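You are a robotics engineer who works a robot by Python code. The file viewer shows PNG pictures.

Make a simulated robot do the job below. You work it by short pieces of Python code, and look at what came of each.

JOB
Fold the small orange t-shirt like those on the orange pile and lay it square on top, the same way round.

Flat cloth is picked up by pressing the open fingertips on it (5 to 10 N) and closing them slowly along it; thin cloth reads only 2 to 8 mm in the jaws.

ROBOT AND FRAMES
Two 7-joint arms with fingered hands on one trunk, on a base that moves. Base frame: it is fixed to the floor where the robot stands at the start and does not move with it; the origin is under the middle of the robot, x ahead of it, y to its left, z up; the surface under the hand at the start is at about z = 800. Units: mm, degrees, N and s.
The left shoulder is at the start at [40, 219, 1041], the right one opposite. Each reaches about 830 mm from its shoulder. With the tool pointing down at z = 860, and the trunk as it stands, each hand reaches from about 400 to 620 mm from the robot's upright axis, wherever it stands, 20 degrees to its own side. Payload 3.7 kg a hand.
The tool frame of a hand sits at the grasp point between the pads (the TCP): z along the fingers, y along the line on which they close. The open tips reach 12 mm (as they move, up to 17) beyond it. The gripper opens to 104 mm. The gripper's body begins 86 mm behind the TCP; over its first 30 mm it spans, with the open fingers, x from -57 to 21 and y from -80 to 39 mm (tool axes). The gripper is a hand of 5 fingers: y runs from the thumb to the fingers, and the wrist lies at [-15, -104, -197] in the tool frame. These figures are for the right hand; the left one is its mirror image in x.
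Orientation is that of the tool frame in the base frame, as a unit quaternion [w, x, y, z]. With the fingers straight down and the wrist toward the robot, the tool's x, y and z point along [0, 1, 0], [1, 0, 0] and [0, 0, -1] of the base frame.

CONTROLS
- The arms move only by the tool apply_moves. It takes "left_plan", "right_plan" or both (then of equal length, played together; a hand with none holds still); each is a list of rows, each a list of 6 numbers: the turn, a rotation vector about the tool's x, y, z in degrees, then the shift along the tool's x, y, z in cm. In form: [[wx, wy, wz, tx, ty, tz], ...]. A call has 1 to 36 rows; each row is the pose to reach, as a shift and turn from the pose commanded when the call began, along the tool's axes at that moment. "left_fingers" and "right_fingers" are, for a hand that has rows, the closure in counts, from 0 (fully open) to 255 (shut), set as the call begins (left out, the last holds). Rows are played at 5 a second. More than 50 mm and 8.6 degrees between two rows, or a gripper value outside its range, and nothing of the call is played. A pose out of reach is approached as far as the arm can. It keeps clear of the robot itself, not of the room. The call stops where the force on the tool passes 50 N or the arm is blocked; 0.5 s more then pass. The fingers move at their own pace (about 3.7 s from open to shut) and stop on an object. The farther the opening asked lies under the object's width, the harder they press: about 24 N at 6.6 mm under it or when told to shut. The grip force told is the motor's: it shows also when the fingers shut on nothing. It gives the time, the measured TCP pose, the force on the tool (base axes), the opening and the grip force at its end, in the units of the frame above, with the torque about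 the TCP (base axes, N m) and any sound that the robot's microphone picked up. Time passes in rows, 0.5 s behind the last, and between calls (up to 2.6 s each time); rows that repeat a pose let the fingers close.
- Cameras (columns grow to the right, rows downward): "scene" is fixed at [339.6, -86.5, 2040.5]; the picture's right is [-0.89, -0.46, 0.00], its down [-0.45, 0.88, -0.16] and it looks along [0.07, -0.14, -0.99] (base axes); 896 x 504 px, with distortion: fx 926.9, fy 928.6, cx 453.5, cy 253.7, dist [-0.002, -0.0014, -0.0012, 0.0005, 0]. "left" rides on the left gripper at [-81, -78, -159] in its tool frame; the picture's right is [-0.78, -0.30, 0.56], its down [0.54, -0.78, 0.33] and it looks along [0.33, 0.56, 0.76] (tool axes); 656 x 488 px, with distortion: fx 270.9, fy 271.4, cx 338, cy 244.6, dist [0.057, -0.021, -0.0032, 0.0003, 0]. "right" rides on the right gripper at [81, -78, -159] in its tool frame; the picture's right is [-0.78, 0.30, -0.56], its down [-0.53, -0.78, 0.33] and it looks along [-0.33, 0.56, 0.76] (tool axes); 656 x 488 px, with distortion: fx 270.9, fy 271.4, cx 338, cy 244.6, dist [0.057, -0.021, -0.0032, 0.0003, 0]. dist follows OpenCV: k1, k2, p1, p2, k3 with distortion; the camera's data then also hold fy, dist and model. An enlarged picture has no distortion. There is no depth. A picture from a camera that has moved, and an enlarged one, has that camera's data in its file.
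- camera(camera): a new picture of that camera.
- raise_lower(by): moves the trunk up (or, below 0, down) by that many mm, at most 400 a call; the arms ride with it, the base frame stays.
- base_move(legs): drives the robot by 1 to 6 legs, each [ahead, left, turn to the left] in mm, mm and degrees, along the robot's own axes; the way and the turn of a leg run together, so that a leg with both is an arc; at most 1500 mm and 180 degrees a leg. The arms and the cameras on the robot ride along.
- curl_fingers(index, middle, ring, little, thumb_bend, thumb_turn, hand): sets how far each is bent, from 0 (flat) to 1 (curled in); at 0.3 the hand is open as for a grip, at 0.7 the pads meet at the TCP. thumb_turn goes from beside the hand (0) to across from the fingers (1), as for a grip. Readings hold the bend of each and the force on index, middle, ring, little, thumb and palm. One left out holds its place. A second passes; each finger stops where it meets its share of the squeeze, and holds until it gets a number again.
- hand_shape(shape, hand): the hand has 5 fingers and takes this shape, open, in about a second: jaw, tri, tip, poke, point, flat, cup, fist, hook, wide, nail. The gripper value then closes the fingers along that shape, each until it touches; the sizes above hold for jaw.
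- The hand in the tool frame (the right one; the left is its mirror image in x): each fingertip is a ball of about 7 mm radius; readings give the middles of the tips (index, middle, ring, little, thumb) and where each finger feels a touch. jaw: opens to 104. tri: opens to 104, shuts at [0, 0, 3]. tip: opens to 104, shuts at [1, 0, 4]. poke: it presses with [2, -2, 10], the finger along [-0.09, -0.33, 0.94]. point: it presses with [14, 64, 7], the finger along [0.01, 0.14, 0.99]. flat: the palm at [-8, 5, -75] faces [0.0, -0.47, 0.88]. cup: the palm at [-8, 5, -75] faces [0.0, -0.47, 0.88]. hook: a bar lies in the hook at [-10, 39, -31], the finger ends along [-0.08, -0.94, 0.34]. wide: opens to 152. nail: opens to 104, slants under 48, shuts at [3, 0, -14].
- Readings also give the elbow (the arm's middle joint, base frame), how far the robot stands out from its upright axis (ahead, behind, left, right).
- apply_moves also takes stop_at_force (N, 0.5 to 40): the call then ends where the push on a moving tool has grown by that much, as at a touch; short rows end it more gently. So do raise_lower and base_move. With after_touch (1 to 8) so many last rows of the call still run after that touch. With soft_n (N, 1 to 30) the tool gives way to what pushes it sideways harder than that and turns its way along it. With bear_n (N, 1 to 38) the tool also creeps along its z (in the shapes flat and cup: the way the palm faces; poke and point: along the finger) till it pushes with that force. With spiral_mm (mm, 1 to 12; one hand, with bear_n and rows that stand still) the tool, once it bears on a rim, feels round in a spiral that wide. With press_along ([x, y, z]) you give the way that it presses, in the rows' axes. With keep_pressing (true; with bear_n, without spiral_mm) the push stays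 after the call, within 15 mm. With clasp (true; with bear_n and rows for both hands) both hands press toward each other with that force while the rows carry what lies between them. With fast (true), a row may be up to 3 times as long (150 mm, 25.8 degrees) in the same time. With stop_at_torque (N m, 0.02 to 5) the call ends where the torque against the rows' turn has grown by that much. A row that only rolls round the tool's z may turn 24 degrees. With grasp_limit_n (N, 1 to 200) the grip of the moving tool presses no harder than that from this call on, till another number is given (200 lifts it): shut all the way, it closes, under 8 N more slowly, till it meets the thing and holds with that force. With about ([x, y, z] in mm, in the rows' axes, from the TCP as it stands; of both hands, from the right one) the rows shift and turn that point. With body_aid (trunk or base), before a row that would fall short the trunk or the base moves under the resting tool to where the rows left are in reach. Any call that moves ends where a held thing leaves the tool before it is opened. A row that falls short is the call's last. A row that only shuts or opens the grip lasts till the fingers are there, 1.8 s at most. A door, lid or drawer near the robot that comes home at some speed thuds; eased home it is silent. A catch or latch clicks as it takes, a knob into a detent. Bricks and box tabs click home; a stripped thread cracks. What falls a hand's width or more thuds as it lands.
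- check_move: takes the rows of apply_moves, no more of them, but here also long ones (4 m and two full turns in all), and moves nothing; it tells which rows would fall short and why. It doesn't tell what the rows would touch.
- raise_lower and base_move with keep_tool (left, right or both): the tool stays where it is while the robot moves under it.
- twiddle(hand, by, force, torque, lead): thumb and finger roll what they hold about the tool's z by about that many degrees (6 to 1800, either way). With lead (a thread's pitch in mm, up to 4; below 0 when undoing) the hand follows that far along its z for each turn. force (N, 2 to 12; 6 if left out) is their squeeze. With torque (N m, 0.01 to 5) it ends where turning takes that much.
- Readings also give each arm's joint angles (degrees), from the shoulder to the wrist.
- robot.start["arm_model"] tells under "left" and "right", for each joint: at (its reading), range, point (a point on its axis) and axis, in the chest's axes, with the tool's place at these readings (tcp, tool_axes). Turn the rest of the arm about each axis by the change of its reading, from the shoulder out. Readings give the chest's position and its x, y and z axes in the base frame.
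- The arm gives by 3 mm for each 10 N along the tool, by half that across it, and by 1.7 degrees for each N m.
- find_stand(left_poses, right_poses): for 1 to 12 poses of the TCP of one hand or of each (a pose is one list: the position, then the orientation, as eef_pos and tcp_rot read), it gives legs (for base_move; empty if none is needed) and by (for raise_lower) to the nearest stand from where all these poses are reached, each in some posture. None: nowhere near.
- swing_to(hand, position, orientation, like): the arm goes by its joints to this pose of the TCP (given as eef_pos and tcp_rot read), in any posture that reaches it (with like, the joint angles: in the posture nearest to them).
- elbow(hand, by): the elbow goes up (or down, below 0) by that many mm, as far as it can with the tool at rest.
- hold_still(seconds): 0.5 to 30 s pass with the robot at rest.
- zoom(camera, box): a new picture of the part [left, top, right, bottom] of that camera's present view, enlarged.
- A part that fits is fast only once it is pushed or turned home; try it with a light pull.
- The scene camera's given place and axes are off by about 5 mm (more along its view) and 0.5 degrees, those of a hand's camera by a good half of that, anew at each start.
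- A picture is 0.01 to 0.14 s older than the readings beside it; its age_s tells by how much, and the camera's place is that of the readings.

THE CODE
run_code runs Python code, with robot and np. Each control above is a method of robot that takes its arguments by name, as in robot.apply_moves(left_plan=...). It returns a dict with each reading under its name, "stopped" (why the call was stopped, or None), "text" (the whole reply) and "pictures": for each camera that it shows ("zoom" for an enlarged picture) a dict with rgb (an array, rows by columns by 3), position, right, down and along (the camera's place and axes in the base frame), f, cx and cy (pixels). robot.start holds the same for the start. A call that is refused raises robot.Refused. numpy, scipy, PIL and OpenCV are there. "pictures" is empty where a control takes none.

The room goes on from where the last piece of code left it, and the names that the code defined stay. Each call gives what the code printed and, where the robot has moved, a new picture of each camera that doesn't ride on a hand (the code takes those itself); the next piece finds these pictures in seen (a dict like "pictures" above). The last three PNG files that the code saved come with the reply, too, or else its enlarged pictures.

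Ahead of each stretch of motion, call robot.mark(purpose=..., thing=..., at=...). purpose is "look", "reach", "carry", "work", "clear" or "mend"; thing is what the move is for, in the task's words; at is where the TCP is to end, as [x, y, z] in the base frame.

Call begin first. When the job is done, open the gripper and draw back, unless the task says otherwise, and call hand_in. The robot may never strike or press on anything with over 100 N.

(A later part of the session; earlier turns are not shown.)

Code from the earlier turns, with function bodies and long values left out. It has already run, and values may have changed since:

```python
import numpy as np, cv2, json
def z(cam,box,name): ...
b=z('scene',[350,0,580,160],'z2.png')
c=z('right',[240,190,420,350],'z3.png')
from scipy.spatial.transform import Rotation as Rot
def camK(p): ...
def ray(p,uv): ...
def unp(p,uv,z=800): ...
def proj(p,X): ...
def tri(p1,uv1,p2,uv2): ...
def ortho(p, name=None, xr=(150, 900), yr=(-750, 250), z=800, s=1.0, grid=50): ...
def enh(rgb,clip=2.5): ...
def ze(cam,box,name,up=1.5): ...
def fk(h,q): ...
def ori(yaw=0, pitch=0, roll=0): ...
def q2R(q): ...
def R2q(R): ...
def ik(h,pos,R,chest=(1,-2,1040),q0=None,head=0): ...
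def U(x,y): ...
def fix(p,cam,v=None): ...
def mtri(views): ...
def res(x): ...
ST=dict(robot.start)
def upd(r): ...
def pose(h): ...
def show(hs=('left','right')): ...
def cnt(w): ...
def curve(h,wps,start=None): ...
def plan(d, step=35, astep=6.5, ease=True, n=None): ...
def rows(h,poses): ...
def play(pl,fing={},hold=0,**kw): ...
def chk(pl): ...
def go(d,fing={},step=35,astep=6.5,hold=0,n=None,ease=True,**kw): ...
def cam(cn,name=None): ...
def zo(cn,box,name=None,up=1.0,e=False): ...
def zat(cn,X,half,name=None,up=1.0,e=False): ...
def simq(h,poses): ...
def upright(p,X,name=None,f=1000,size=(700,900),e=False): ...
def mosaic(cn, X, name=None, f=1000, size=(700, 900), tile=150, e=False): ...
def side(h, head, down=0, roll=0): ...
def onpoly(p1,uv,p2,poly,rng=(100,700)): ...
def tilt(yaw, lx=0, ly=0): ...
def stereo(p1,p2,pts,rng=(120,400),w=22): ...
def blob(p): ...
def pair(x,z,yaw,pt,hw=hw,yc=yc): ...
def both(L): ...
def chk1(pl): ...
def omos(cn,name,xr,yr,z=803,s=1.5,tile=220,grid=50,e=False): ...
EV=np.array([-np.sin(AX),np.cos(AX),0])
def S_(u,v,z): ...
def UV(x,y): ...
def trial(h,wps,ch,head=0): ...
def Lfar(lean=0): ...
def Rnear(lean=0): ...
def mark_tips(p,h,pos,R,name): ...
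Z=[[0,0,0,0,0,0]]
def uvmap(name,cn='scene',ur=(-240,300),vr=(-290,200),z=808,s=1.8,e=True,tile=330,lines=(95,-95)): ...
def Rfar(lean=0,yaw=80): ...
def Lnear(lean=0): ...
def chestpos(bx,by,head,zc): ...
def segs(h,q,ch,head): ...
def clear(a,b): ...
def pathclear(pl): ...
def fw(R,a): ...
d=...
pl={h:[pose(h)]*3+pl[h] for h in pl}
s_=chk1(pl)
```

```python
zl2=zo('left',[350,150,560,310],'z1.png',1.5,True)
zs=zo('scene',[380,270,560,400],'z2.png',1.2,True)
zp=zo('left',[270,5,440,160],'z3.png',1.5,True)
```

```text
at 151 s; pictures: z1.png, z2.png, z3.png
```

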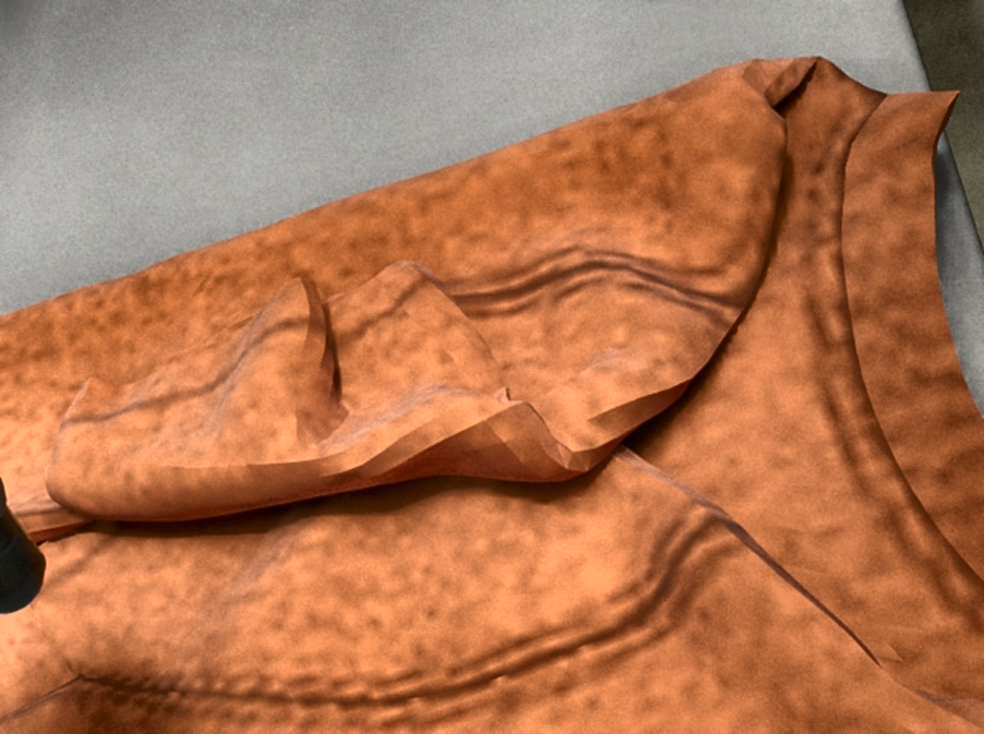

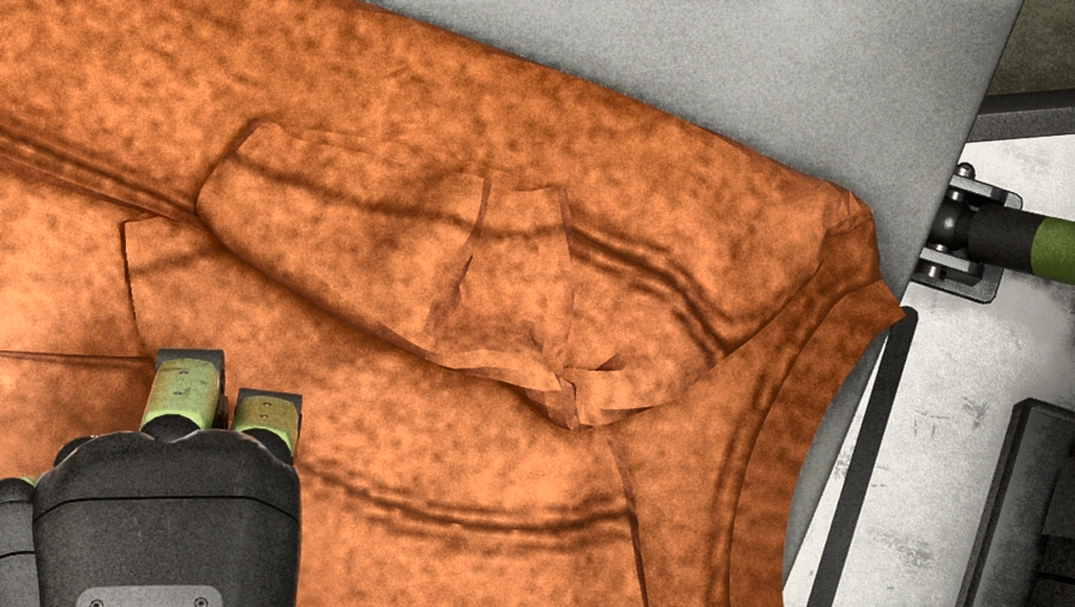

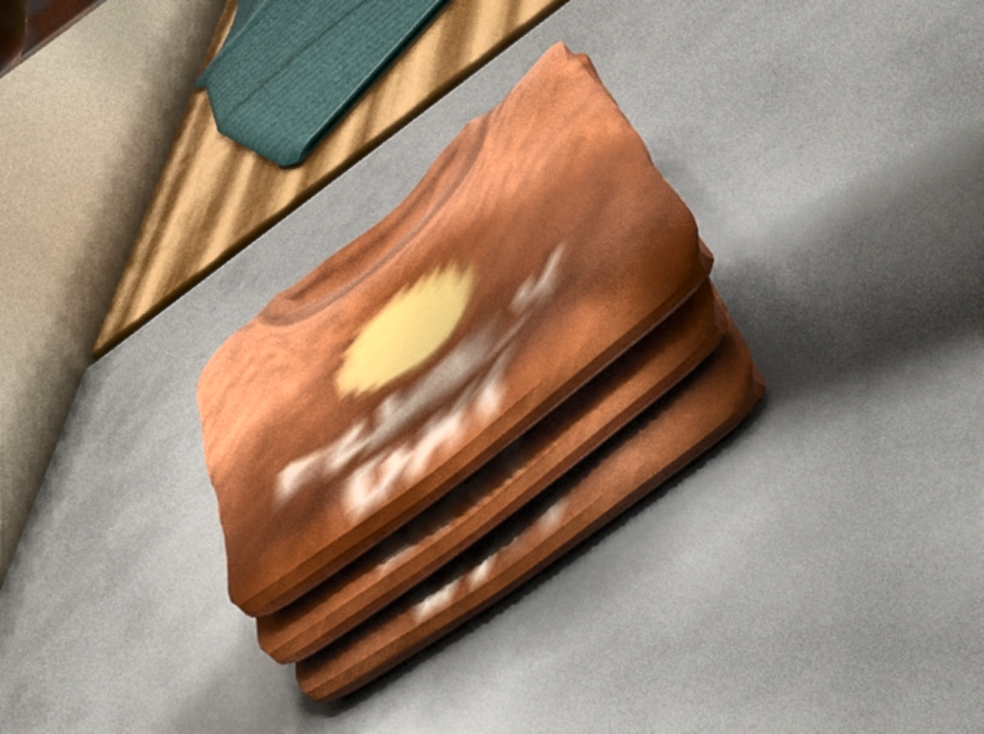

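```python
for a_,b_ in [((300,278),(487,175)),((410,262),(565,190)),((505,395),(565,372)),((88,380),(255,122)),((575,470),(575,428)),((742,308),(722,352)),((958,92),(905,315)),((752,60),(832,181))]:
    X,e=tri(zl2,a_,zs,b_); print(X,UV(*X[:2]),round(e,1))
ps=cam('scene')
print('sun',tri(zp,(403,332),fix(b,'scene'),(440,153)))
ortho(zp,'o1.png',xr=(380,760),yr=(-720,-350),z=850,s=2.2)
ortho(fix(c,'right'),'o2.png',xr=(380,760),yr=(-720,-350),z=850,s=2.2)
ortho(fix(b,'scene'),'o3.png',xr=(380,760),yr=(-720,-350),z=850,s=2.2);
```

```text
[ 395.1 -204.7  834.2] (-79, -48) 6.6
[ 374.4 -212.3  820.8] (-100, -52) 6.8
[ 350.7 -166.1  833.2] (-117, -3) 5.2
[ 458.1 -190.8  826.7] (-14, -43) 0.9
[ 341.3 -154.3  820.8] (-125, 10) 5.1
[ 313.1 -194.1  805. ] (-158, -25) 3.6
[ 272.9 -226.   817. ] (-203, -51) 5.4
[ 306.5 -251.3  812.1] (-173, -81) 2.8
sun (array([ 548.2, -514.7,  857.7]), np.float64(8.929459176363357))
at 151 s; pictures: o1.png, o2.png, o3.png
```

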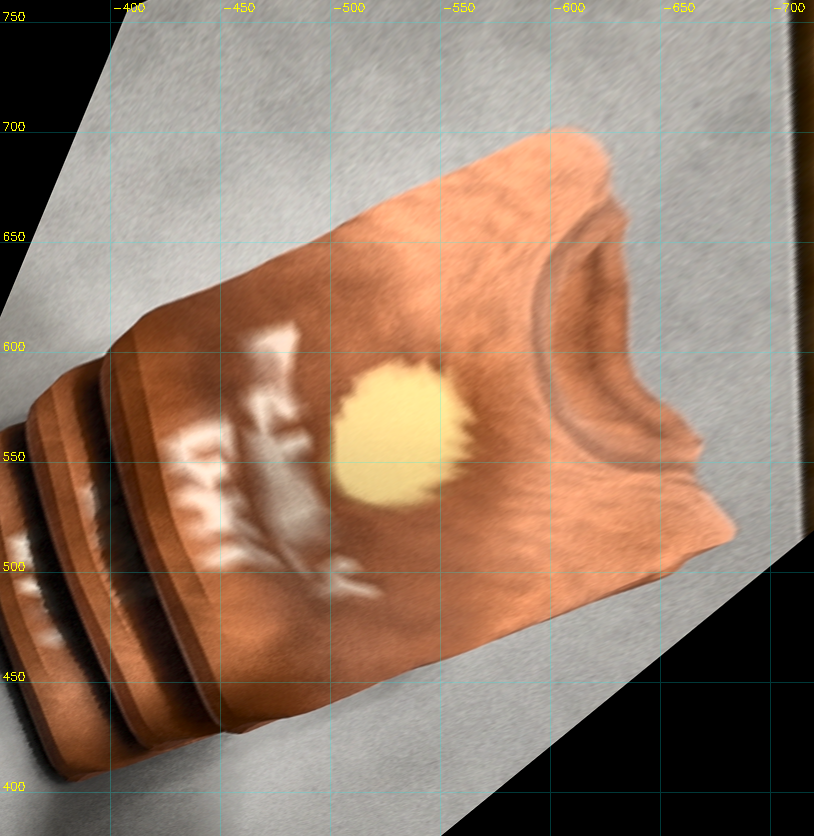

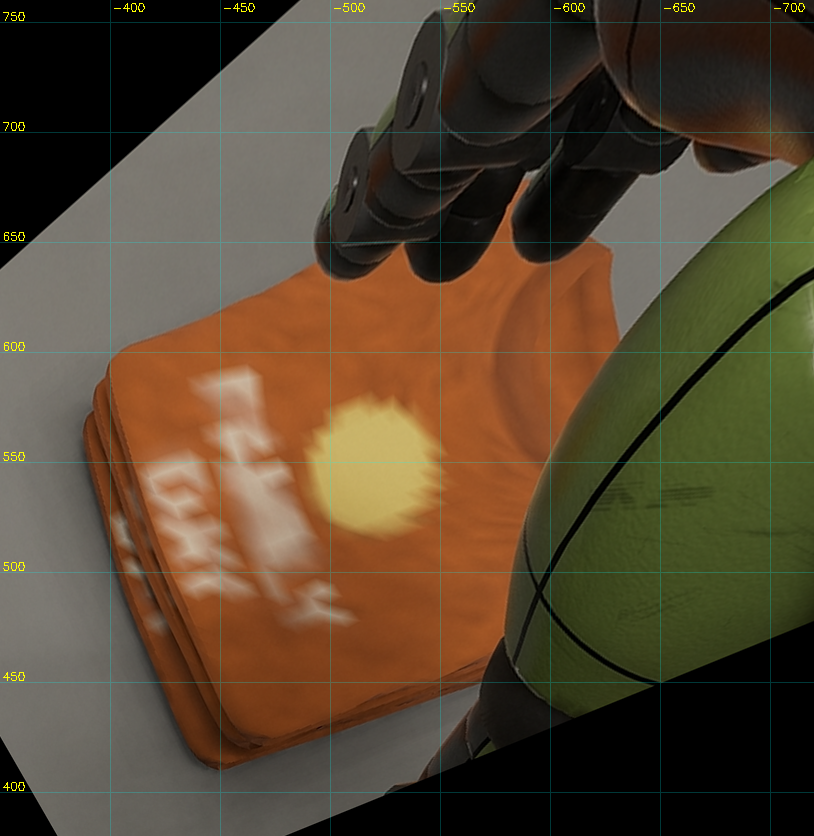

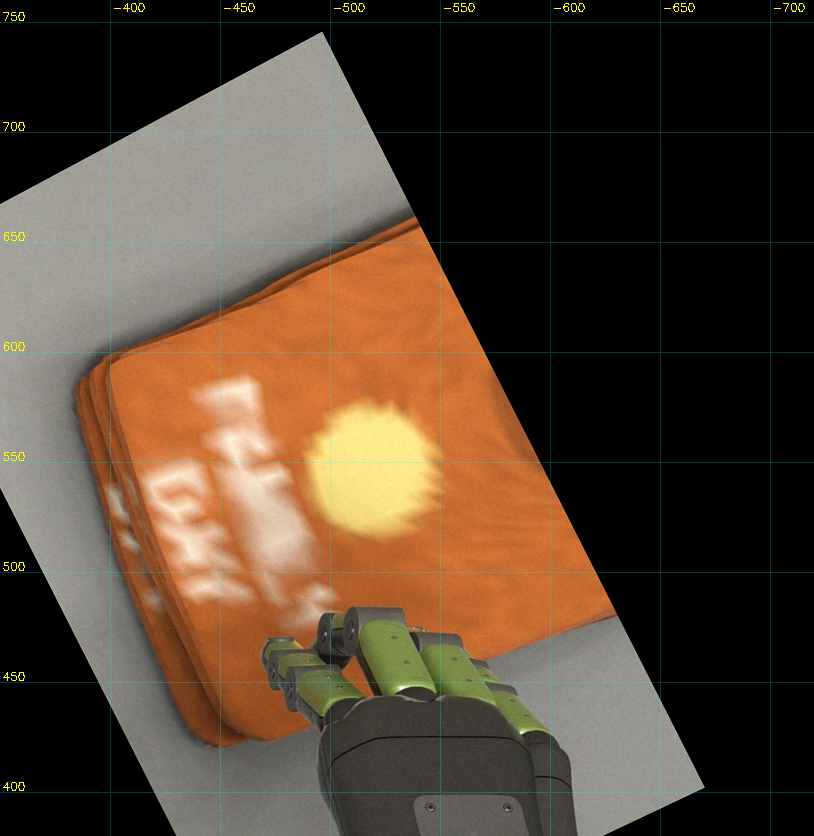

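```python
def HL(pt=0,toe=18,lean=8,hd=8.5): return ori(hd-toe,pt,-lean)
def HR(pt=0,toe=18,lean=8,hd=8.5): return ori(hd+toe,pt,lean)
d={'left':[(S_(130,95,905),ori(-35,4,-4)),(S_(256,68,860),HL())],'right':[(S_(245,-62,890),ori(42,0,4)),(S_(266,-64,858),HR())]}
pl=plan(d,step=32); s_=chk1(pl); print(len(pl['left']),s_); pathclear(pl)
if s_.startswith('every'):
    robot.mark(purpose='reach',thing='hem of the small orange t-shirt',at=S_(266,-64,812).round().tolist())
    play(pl,{'left':cnt(27),'right':cnt(25)}); show()
    zl2=zo('left',[280,180,540,400],'z1.png',1.3,True); zr2=zo('right',[130,180,390,400],'z2.png',1.3,True)
    mark_tips(zl2,'left',S_(256,68,817),HL(),'z1.png'); mark_tips(zr2,'right',S_(266,-64,812),HR(),'z2.png')
```

```text
12 every row is in reach
clear [120, 113, 108, 105, 104, 104, 100, 90, 81, 61, 38, 26]
elbow z [1029, 1010] last q [array([ 79.,  21., -76.,  69.,  65., -60.,  32.]), array([ 74.,  24., -67.,  69.,  62., -63.,  27.])]
t 153.9 stopped None chest [86.7, -191.8, 1080.3] base [83.4, -192.9, 9.3]
left [709.4, -42.3, 861.3] [0.047, 0.762, 0.644, -0.051] F [-0.1, -0.1, 0.6] w 26.9 gf 0.0 ff [0.0, 0.1, 0.0, 0.1, 0.1, 0.0] q [79.6, 22.0, -76.3, 70.3, 65.1, -59.5, 33.3]
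right [738.9, -170.1, 858.2] [-0.059, 0.526, 0.848, 0.038] F [-0.1, -0.2, 0.2] w 24.2 gf 0.1 ff [0.0, 0.0, 0.0, 0.0, 0.0, 0.0] q [75.1, 24.0, -68.1, 69.4, 62.1, -62.6, 28.2]
left [[728.5 -54.1 807. ]
 [731.5 -35.6 807. ]
 [687.4 -38.1 807. ]]
right [[ 751.7 -152.9  802. ]
 [ 759.6 -168.3  802. ]
 [ 720.5 -178.8  802. ]]
at 154 s; pictures: scene, z1.png, z2.png
```

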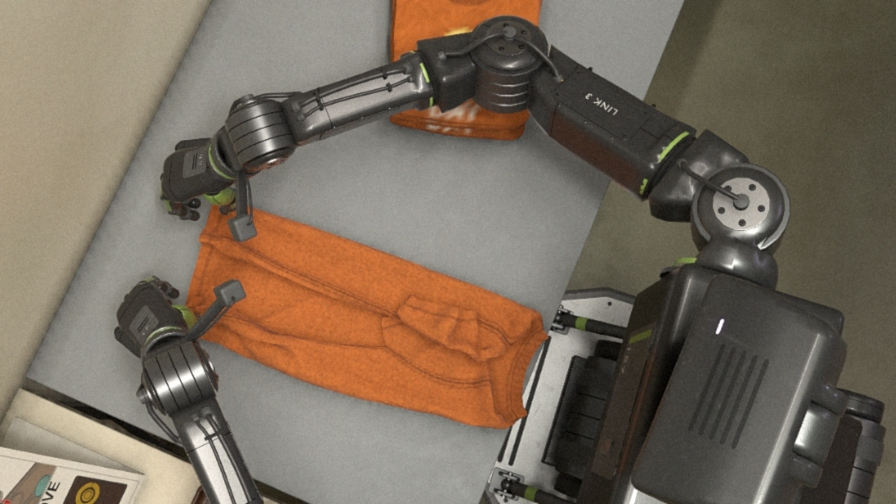

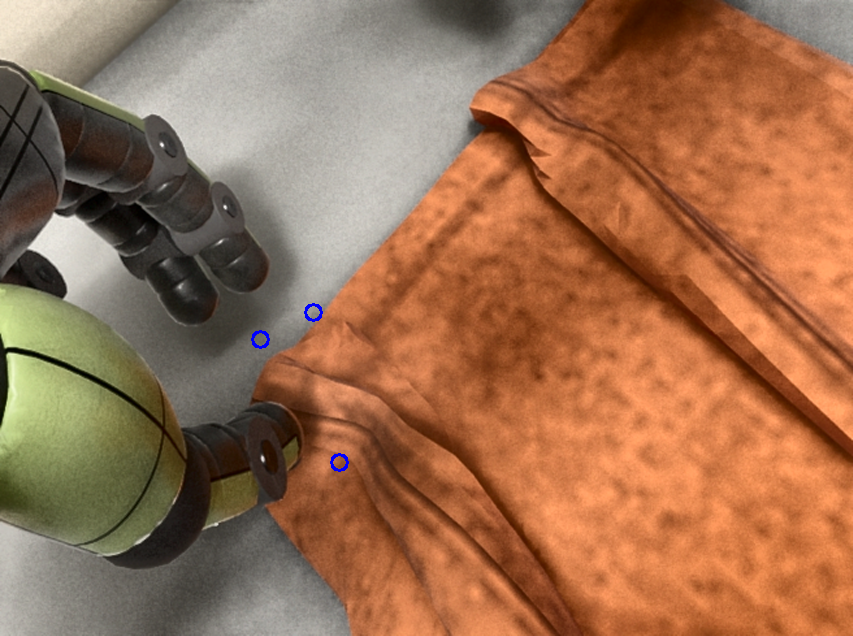

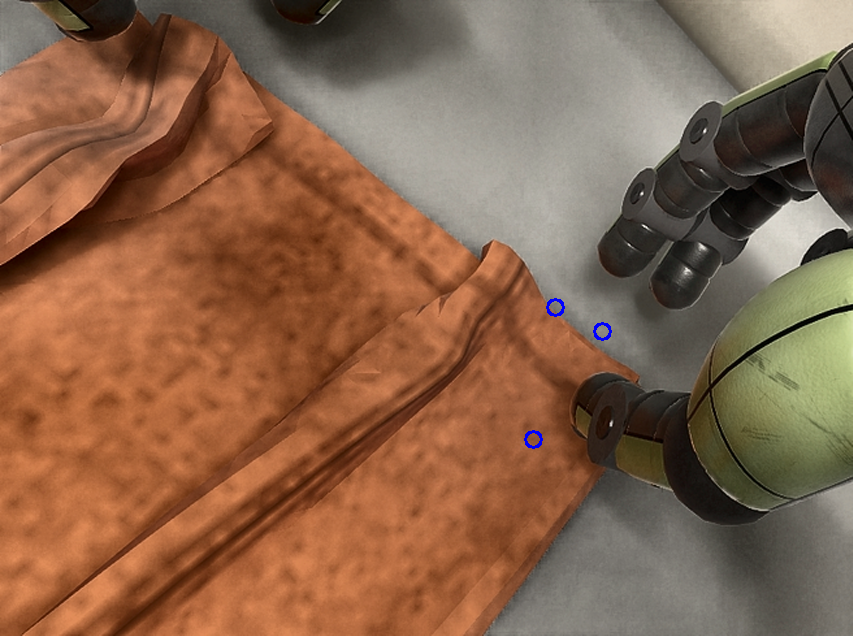

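```python
go({'left':[(S_(258,70,824),HL())],'right':[(S_(270,-63,818),HR())]},step=18)
r=upd(robot.apply_moves(left_plan=Z*6,right_plan=Z*6,bear_n=7)); show()
if min(ST['left_contact_force'][2],ST['right_contact_force'][2])>2:
    sh=[0.2,0.4,0.5,0.5,0.5,0.5,0.5,0.5]
    r=upd(robot.apply_moves(left_plan=[[0,0,0,0,-s,0.05] for s in sh],right_plan=[[0,0,0,0,-s,0.05] for s in sh],left_fingers=255,right_fingers=255,bear_n=7)); show()
zl2=zo('left',[260,200,480,380],'z1.png',1.3,True); zr2=zo('right',[190,200,410,380],'z2.png',1.3,True)
print(UV(*pose('left')[0][:2]),UV(*pose('right')[0][:2]))
```

```text
t 155.2 stopped None chest [86.7, -191.8, 1080.3] base [83.4, -192.9, 9.3]
left [711.4, -37.7, 824.5] [0.047, 0.762, 0.644, -0.051] F [0.1, 0.1, 0.5] w 26.9 gf 0.0 ff [0.1, 0.0, 0.1, 0.0, 0.0, 0.0] q [76.0, 21.8, -76.8, 68.5, 63.2, -55.9, 32.3]
right [742.1, -167.8, 818.4] [-0.059, 0.525, 0.848, 0.037] F [-0.2, -0.2, 0.2] w 24.2 gf 0.0 ff [0.1, 0.0, 0.0, 0.0, 0.0, 0.0] q [71.5, 22.7, -68.7, 66.6, 60.2, -58.4, 27.0]
t 156.9 stopped None chest [84.9, -191.9, 1080.4] base [83.4, -192.9, 9.3]
left [710.7, -39.9, 818.5] [0.045, 0.763, 0.643, -0.053] F [-0.4, 0.7, 6.2] w 28.3 gf 0.0 ff [0.0, 0.1, 0.1, 0.0, 0.0, 0.0] q [75.4, 21.1, -76.8, 67.2, 63.3, -55.5, 31.5]
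right [741.9, -167.0, 812.9] [-0.059, 0.525, 0.848, 0.037] F [0.1, -1.3, 7.1] w 23.7 gf 0.1 ff [0.1, 0.0, 0.0, 0.0, 0.1, 0.0] q [71.0, 22.3, -68.7, 65.6, 60.0, -57.7, 26.5]
t 159.0 stopped None chest [84.8, -191.9, 1080.4] base [83.4, -192.9, 9.3]
left [705.8, -39.6, 818.8] [0.046, 0.762, 0.644, -0.053] F [-0.4, 0.2, 6.1] w 0.0 gf 24.3 ff [0.0, 0.2, 0.0, 0.0, 0.0, 0.0] q [75.2, 22.0, -76.8, 69.2, 62.7, -55.8, 32.7]
right [737.0, -168.2, 812.7] [-0.059, 0.525, 0.848, 0.039] F [-1.7, -0.4, 6.6] w 0.0 gf 24.2 ff [0.0, 0.0, 0.1, 0.0, 0.0, 0.1] q [70.6, 23.2, -68.7, 67.6, 59.5, -57.9, 27.7]
(253, 70) (265, -62)
at 159 s; pictures: scene, z1.png, z2.png
```

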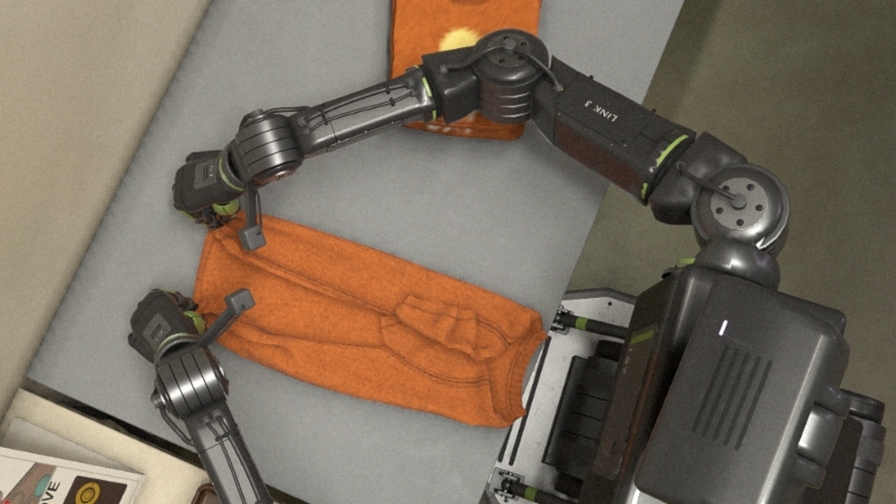

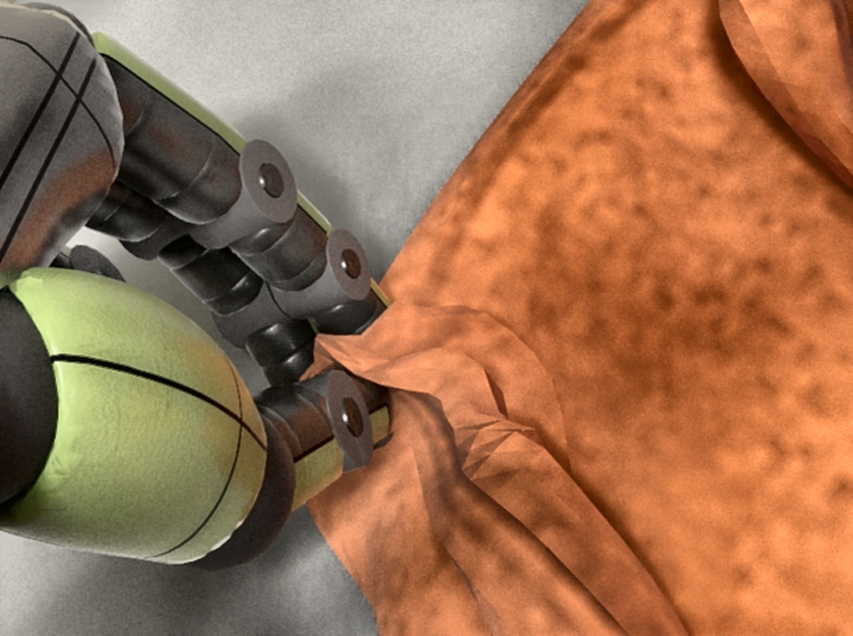

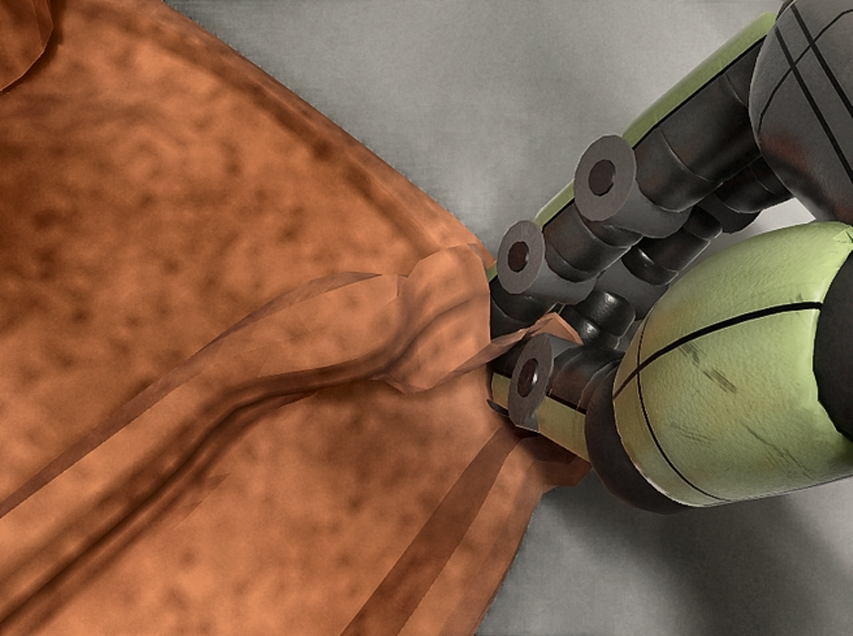

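```python
robot.mark(purpose='work',thing='small orange t-shirt: fold the hem up to the collar',at=S_(-185,-63,832).round().tolist())
d={'left':[(S_(243,70,865),HL(3)),(S_(190,71,925),HL(18))],'right':[(S_(250,-62,860),HR(3)),(S_(184,-63,920),HR(18))]}
pl=plan(d,step=22); s_=chk1(pl); print(len(pl['left']),s_); pathclear(pl)
if s_.startswith('every'):
    play(pl); show()
    pl_=cam('left','l.png'); pr=cam('right','r.png')
```

```text
8 every row is in reach
clear [28, 30, 32, 37, 44, 50, 55, 58]
elbow z [1011, 992] last q [array([ 76.,  37., -72., 104.,  44., -59.,  55.]), array([ 68.,  40., -63., 108.,  43., -61.,  50.])]
t 161.8 stopped None chest [86.0, -191.8, 1080.0] base [83.4, -192.9, 9.3]
left [643.2, -46.9, 921.7] [0.16, 0.758, 0.63, 0.046] F [0.5, -0.5, 0.0] w 0.0 gf 10.8 ff [0.0, 0.0, 0.0, 0.1, 0.0, 0.1] q [76.1, 37.4, -72.8, 104.9, 44.4, -58.9, 55.2]
right [657.9, -180.7, 916.0] [0.023, 0.508, 0.845, 0.166] F [-0.2, -0.3, 0.0] w 0.0 gf 24.0 ff [0.0, 0.1, 0.0, 0.1, 0.0, 0.1] q [68.7, 40.2, -64.5, 107.9, 43.1, -61.4, 50.7]
at 162 s; pictures: scene, l.png, r.png
```

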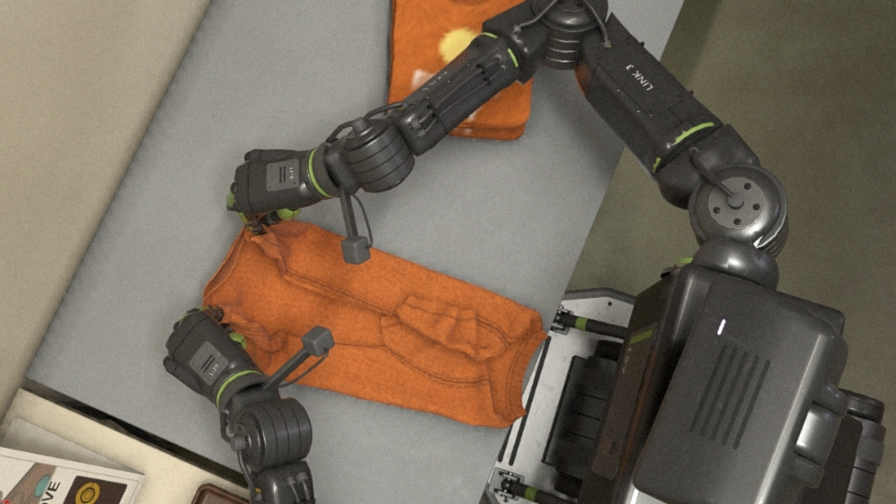

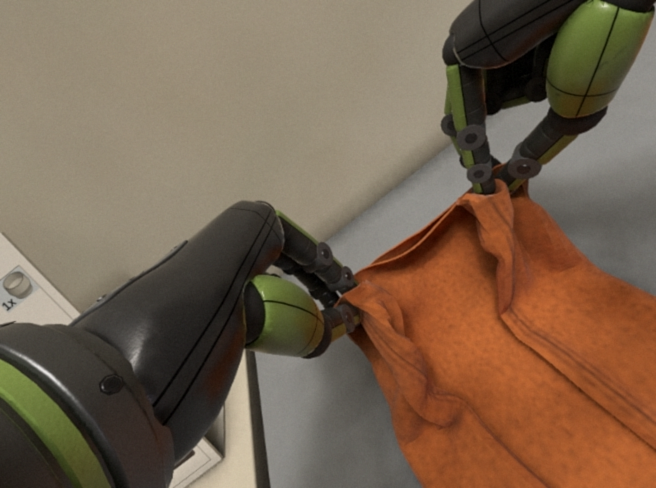

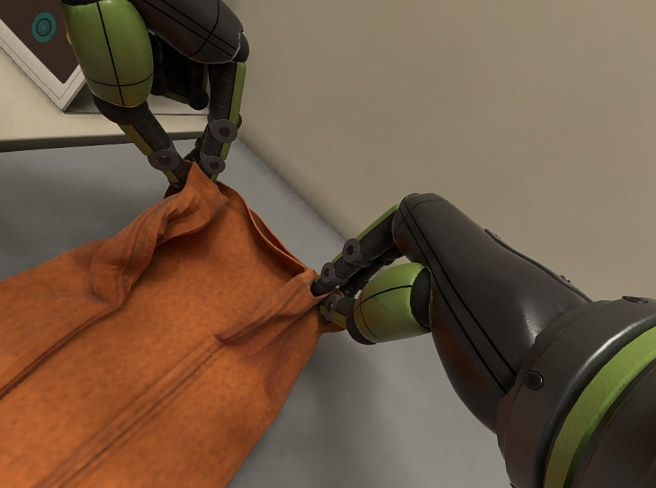

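```python
qL=np.array(ST['left_joint angles']); qR=np.array(ST['right_joint angles'])
for back in(200,250,300,340):
    hd=9.3; ch=np.array([86-back*np.cos(np.radians(hd)),-192-back*np.sin(np.radians(hd)),1080]); q1=qL;q2=qR;o=[]
    for u,z_,pt in((-110,920,20),(-180,835,30),(-185,830,45),(-215,815,55),(-250,805,65),(-205,810,65)):
        q1,e1=ik('left',S_(u,70,z_),HL(pt),ch,q1,hd); q2,e2=ik('right',S_(u,-63,z_),HR(pt),ch,q2,hd)
        o.append((round(e1),round(e2),round(q1[3]),round(q1[5]),clear(segs('right',q2,ch,hd),segs('left',q1,ch,hd))[0]))
    print(back,o,q1)
```

```text
200 [(0, 0, 128, -69, 59), (0, 0, 140, -66, 72), (0, 0, 137, -59, 86), (0, 0, 133, -60, 92), (0, 0, 127, -67, 93), (0, 0, 124, -63, 93)] [ 28.   48.7 -90.9 123.9 -83.1 -63.2 115.4]
250 [(0, 0, 118, -62, 59), (0, 0, 131, -59, 72), (0, 0, 129, -51, 86), (0, 0, 127, -51, 92), (0, 0, 122, -58, 93), (0, 0, 118, -54, 93)] [ 26.6  46.4 -80.4 118.2 -80.6 -54.  118. ]
300 [(0, 0, 106, -57, 59), (0, 0, 121, -53, 72), (0, 0, 121, -43, 86), (0, 0, 120, -40, 92), (0, 0, 117, -47, 93), (0, 0, 111, -43, 93)] [ 23.6  42.  -68.3 111.1 -80.8 -43.1 120.2]
340 [(0, 0, 96, -52, 59), (0, 0, 113, -48, 72), (0, 0, 113, -37, 86), (0, 0, 113, -28, 92), (0, 0, 111, -32, 93), (0, 0, 104, -28, 93)] [ 16.5  33.9 -51.3 104.4 -86.5 -28.3 121.5]
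at 162 s; pictures: none, as the robot has not moved
```

```python
upd(robot.base_move(legs=[[-270,4,0]])); show()
print(UV(*pose('left')[0][:2]),UV(*pose('right')[0][:2]))
pl_=cam('left','l.png'); pr=cam('right','r.png'); _=uvmap('o1.png',ur=(-260,150),vr=(-200,200),s=2)
```

```text
t 164.5 stopped None chest [-175.8, -229.7, 1080.0] base [-177.1, -230.5, 9.3]
left [382.3, -84.5, 921.6] [0.164, 0.757, 0.63, 0.049] F [0.1, -0.2, 0.8] w 0.0 gf 11.3 ff [0.1, 0.0, 0.0, 0.1, 0.0, 0.0] q [75.7, 37.5, -72.7, 105.0, 43.7, -58.4, 55.5]
right [395.9, -218.6, 916.0] [0.024, 0.508, 0.845, 0.165] F [-0.3, -0.2, -0.1] w 0.0 gf 24.4 ff [0.0, 0.0, 0.1, 0.0, 0.1, 0.0] q [68.7, 40.2, -64.5, 108.0, 43.0, -61.4, 50.8]
(-74, 73) (-80, -61)
u,left,right [(-200, 62, -56), (-160, 86, -82), (-120, 76, -86), (-80, 64, -56), (-40, 102, -78), (0, 106, -93), (40, 110, -93)]
at 164 s; pictures: scene, l.png, r.png, o1.png
```

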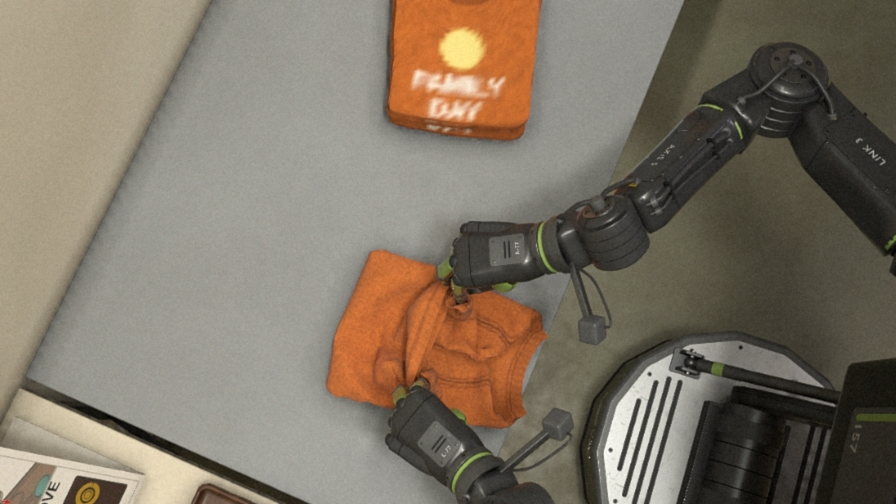

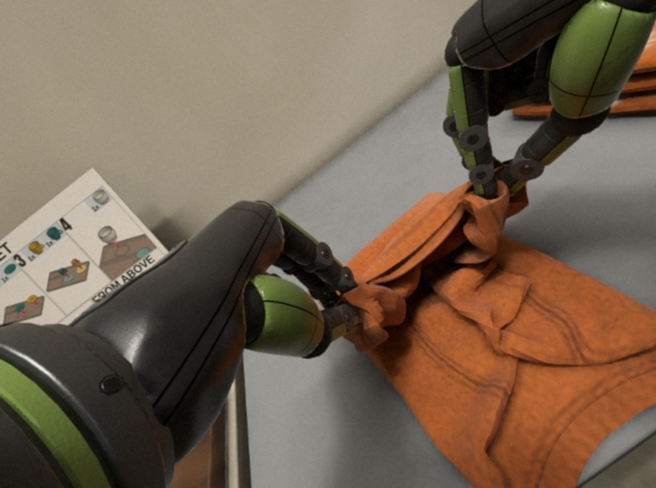

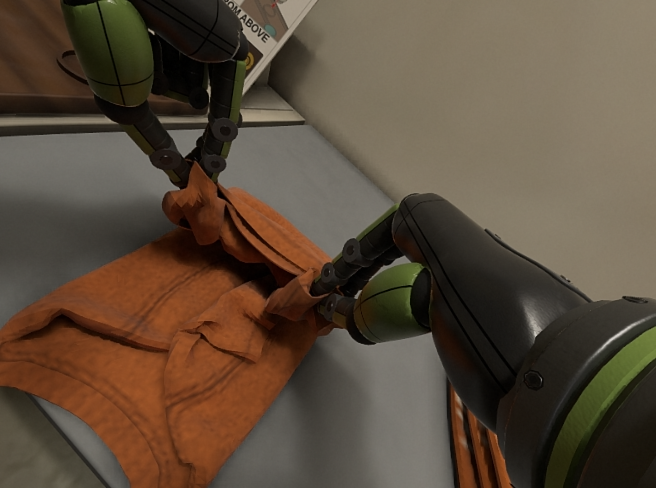

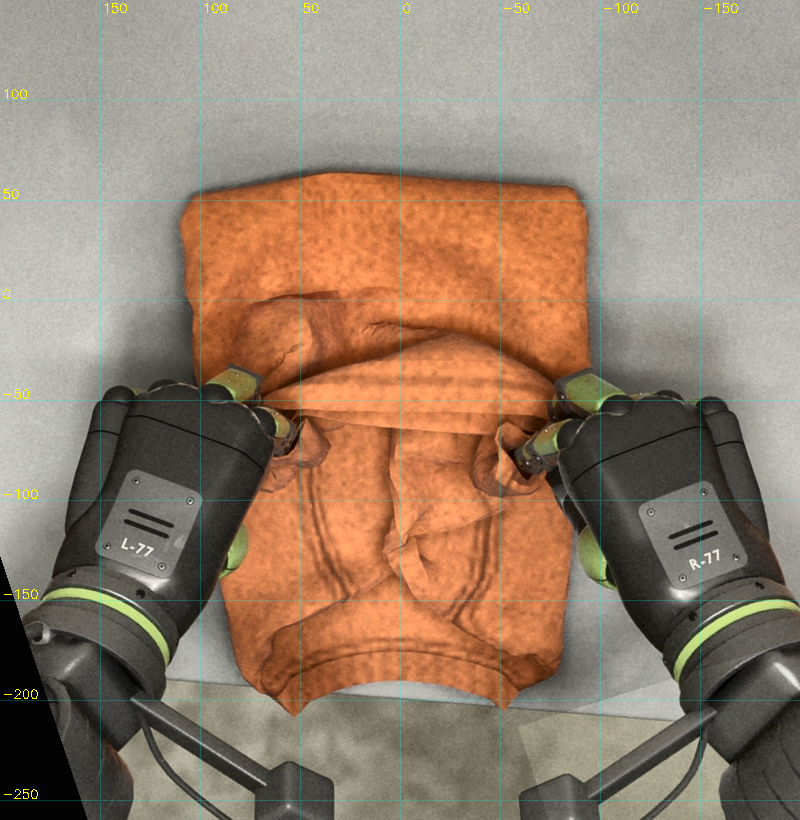

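```python
d={'left':[(S_(-125,75,893),HL(30,15)),(S_(-165,76,850),HL(42,12))],'right':[(S_(-135,-65,888),HR(30,15)),(S_(-175,-66,845),HR(42,12))]}
pl=plan(d,step=18); s_=chk1(pl); print(len(pl['left']),s_); pathclear(pl)
if s_.startswith('every'):
    play(pl); show()
    pl_=cam('left','l.png'); pr=cam('right','r.png'); _=uvmap('o1.png',ur=(-260,150),vr=(-200,200),s=2,z=815)
```

```text
9 every row is in reach
clear [58, 60, 62, 63, 63, 61, 59, 57, 56]
elbow z [910, 895] last q [array([ 44.,  44., -74., 128., -21., -60.,  84.]), array([ 33.,  47., -64., 131., -22., -57.,  80.])]
t 166.8 stopped None chest [-177.1, -230.1, 1079.9] base [-177.1, -230.5, 9.3]
left [291.5, -95.0, 849.8] [0.304, 0.696, 0.62, 0.198] F [0.7, -1.0, 0.6] w 0.0 gf 11.0 ff [0.0, 0.0, 0.1, 0.0, 0.0, 0.0] q [44.5, 44.3, -74.5, 127.8, -20.6, -60.1, 84.1]
right [302.9, -237.4, 844.8] [0.15, 0.512, 0.778, 0.332] F [-0.1, -0.4, 0.2] w 0.0 gf 24.2 ff [0.0, 0.1, 0.0, 0.1, 0.0, 0.0] q [33.1, 46.9, -64.3, 130.5, -22.2, -57.1, 79.8]
u,left,right [(-200, 70, -60), (-160, 76, -72), (-120, 94, -88), (-80, 101, -92), (-40, 104, -94), (0, 104, -94)]
at 167 s; pictures: scene, l.png, r.png, o1.png
```

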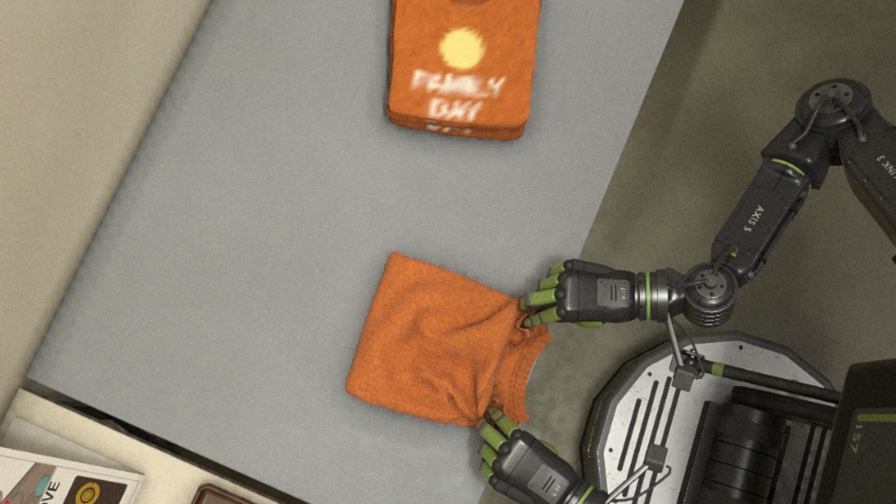

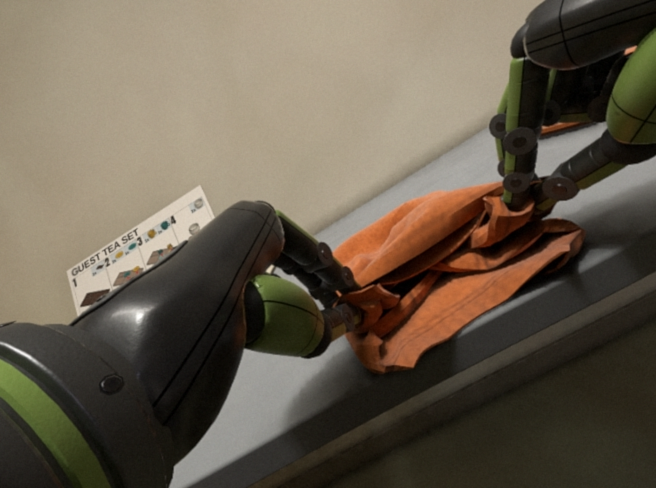

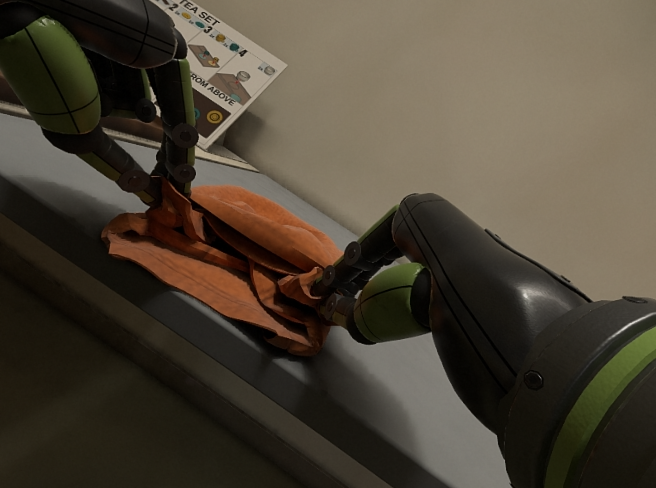

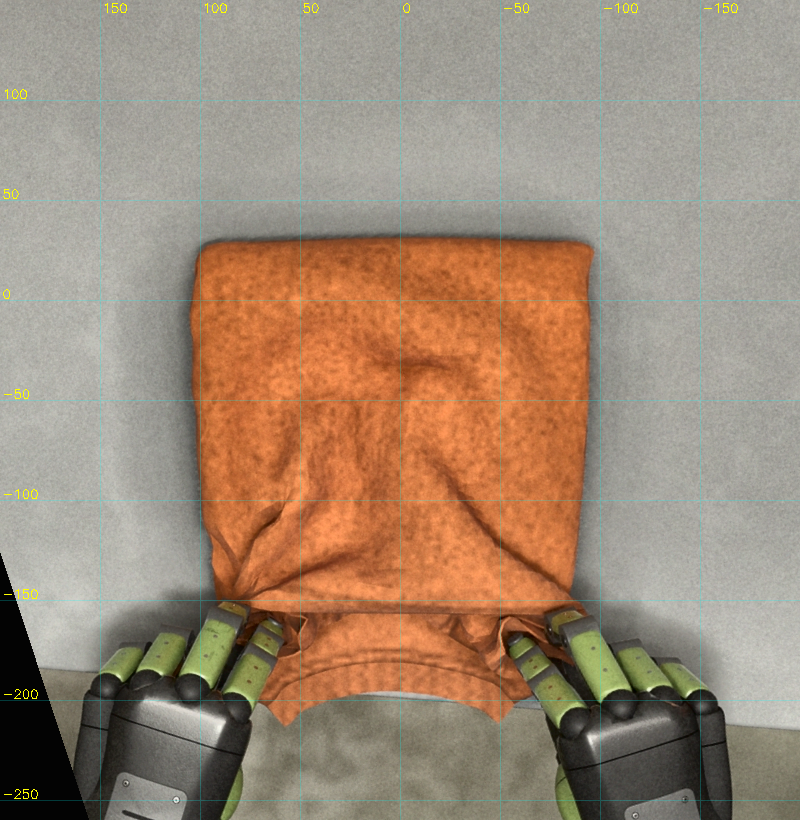

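```python
zl2=zo('left',[320,165,600,385],'z1.png',1.7,True); zr2=zo('right',[90,165,360,370],'z2.png',1.7,True)
```

```text
at 167 s; pictures: z1.png, z2.png
```

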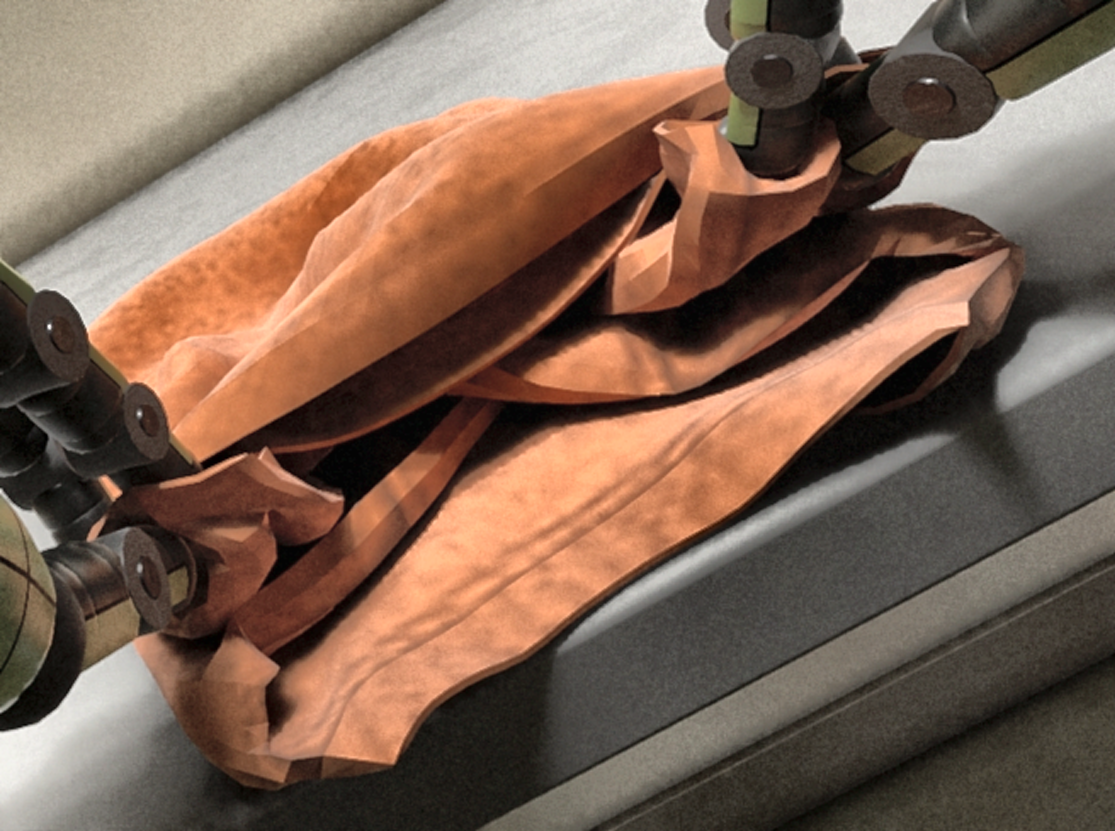

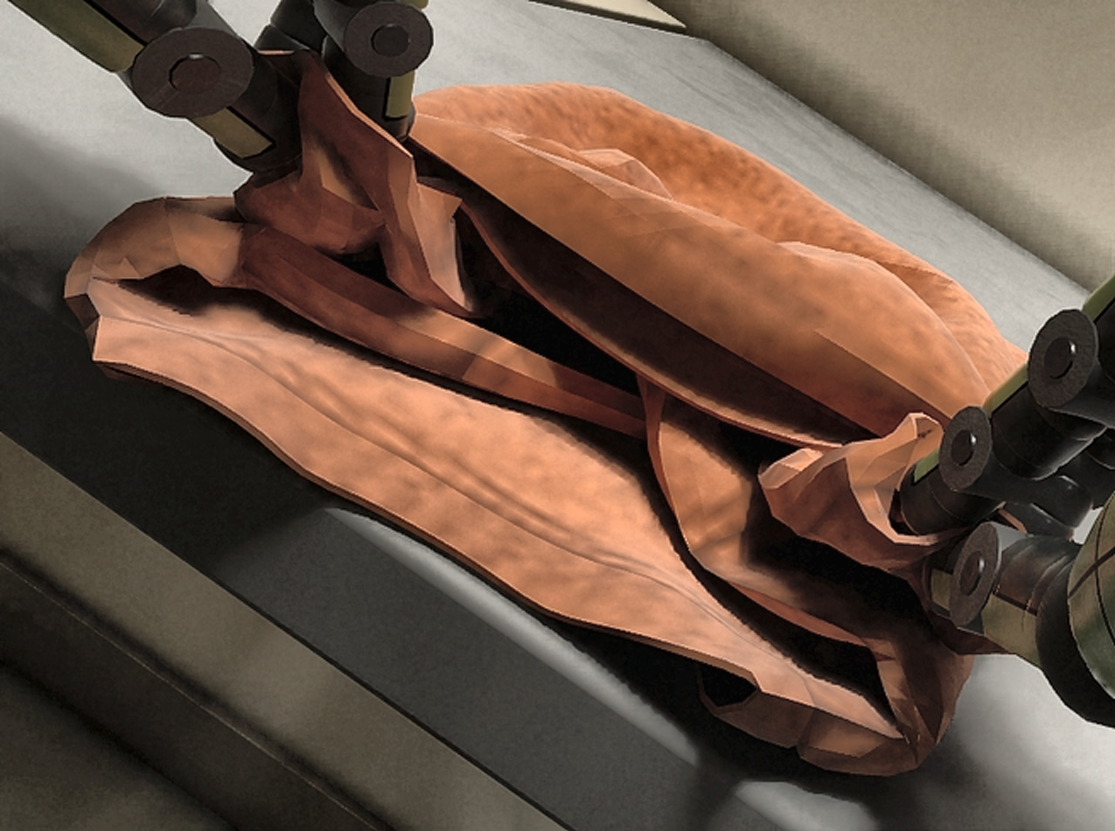

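```python
robot.mark(purpose='work',thing='small orange t-shirt: set the hem down and slide the open end over the table edge',at=S_(-200,-62,818).round().tolist())
d={'left':[(S_(-157,76,828),HL(30,12))],'right':[(S_(-160,-66,822),HR(30,12))]}
pl=plan(d,step=10); s_=chk1(pl); print(s_)
if s_.startswith('every'):
    play(pl); show()
    r=upd(robot.apply_moves(left_plan=Z*6,right_plan=Z*6,bear_n=4,press_along=[0,-0.5,0.866])); show()
    print(UV(*pose('left')[0][:2]),UV(*pose('right')[0][:2]))
    pl_=cam('left','l.png'); pr=cam('right','r.png'); _=uvmap('o1.png',ur=(-280,100),vr=(-200,200),s=2,z=812)
```

```text
every row is in reach
t 169.0 stopped None chest [-177.1, -230.1, 1079.7] base [-177.1, -230.5, 9.3]
left [299.6, -94.2, 828.6] [0.236, 0.713, 0.647, 0.129] F [-0.1, -0.8, 1.4] w 0.0 gf 10.6 ff [0.0, 0.1, 0.0, 0.0, 0.1, 0.1] q [50.1, 42.7, -74.4, 124.5, -2.0, -61.9, 78.3]
right [317.0, -234.8, 822.3] [0.093, 0.533, 0.804, 0.248] F [-0.5, -0.9, 1.4] w 0.0 gf 23.9 ff [0.0, 0.1, 0.0, 0.0, 0.0, 0.1] q [42.0, 45.6, -66.3, 126.3, -1.9, -60.1, 73.2]
t 170.5 stopped None chest [-177.3, -230.1, 1079.7] base [-177.1, -230.5, 9.3]
left [299.4, -93.4, 825.1] [0.237, 0.713, 0.647, 0.13] F [0.3, -0.3, 2.0] w 0.0 gf 10.8 ff [0.0, 0.0, 0.0, 0.0, 0.0, 0.1] q [49.6, 42.8, -74.4, 124.2, -2.7, -61.5, 78.5]
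right [316.5, -234.9, 819.9] [0.094, 0.532, 0.804, 0.249] F [0.0, -0.5, 3.4] w 0.0 gf 23.9 ff [0.0, 0.0, 0.0, 0.0, 0.0, 0.1] q [41.5, 45.6, -66.3, 126.1, -2.5, -59.8, 73.4]
(-157, 77) (-161, -66)
u,left,right [(-180, 72, -66), (-140, 92, -68), (-100, 96, -89), (-60, 100, -93), (-20, 104, -94), (20, 102, -96)]
at 171 s; pictures: scene, l.png, r.png, o1.png
```

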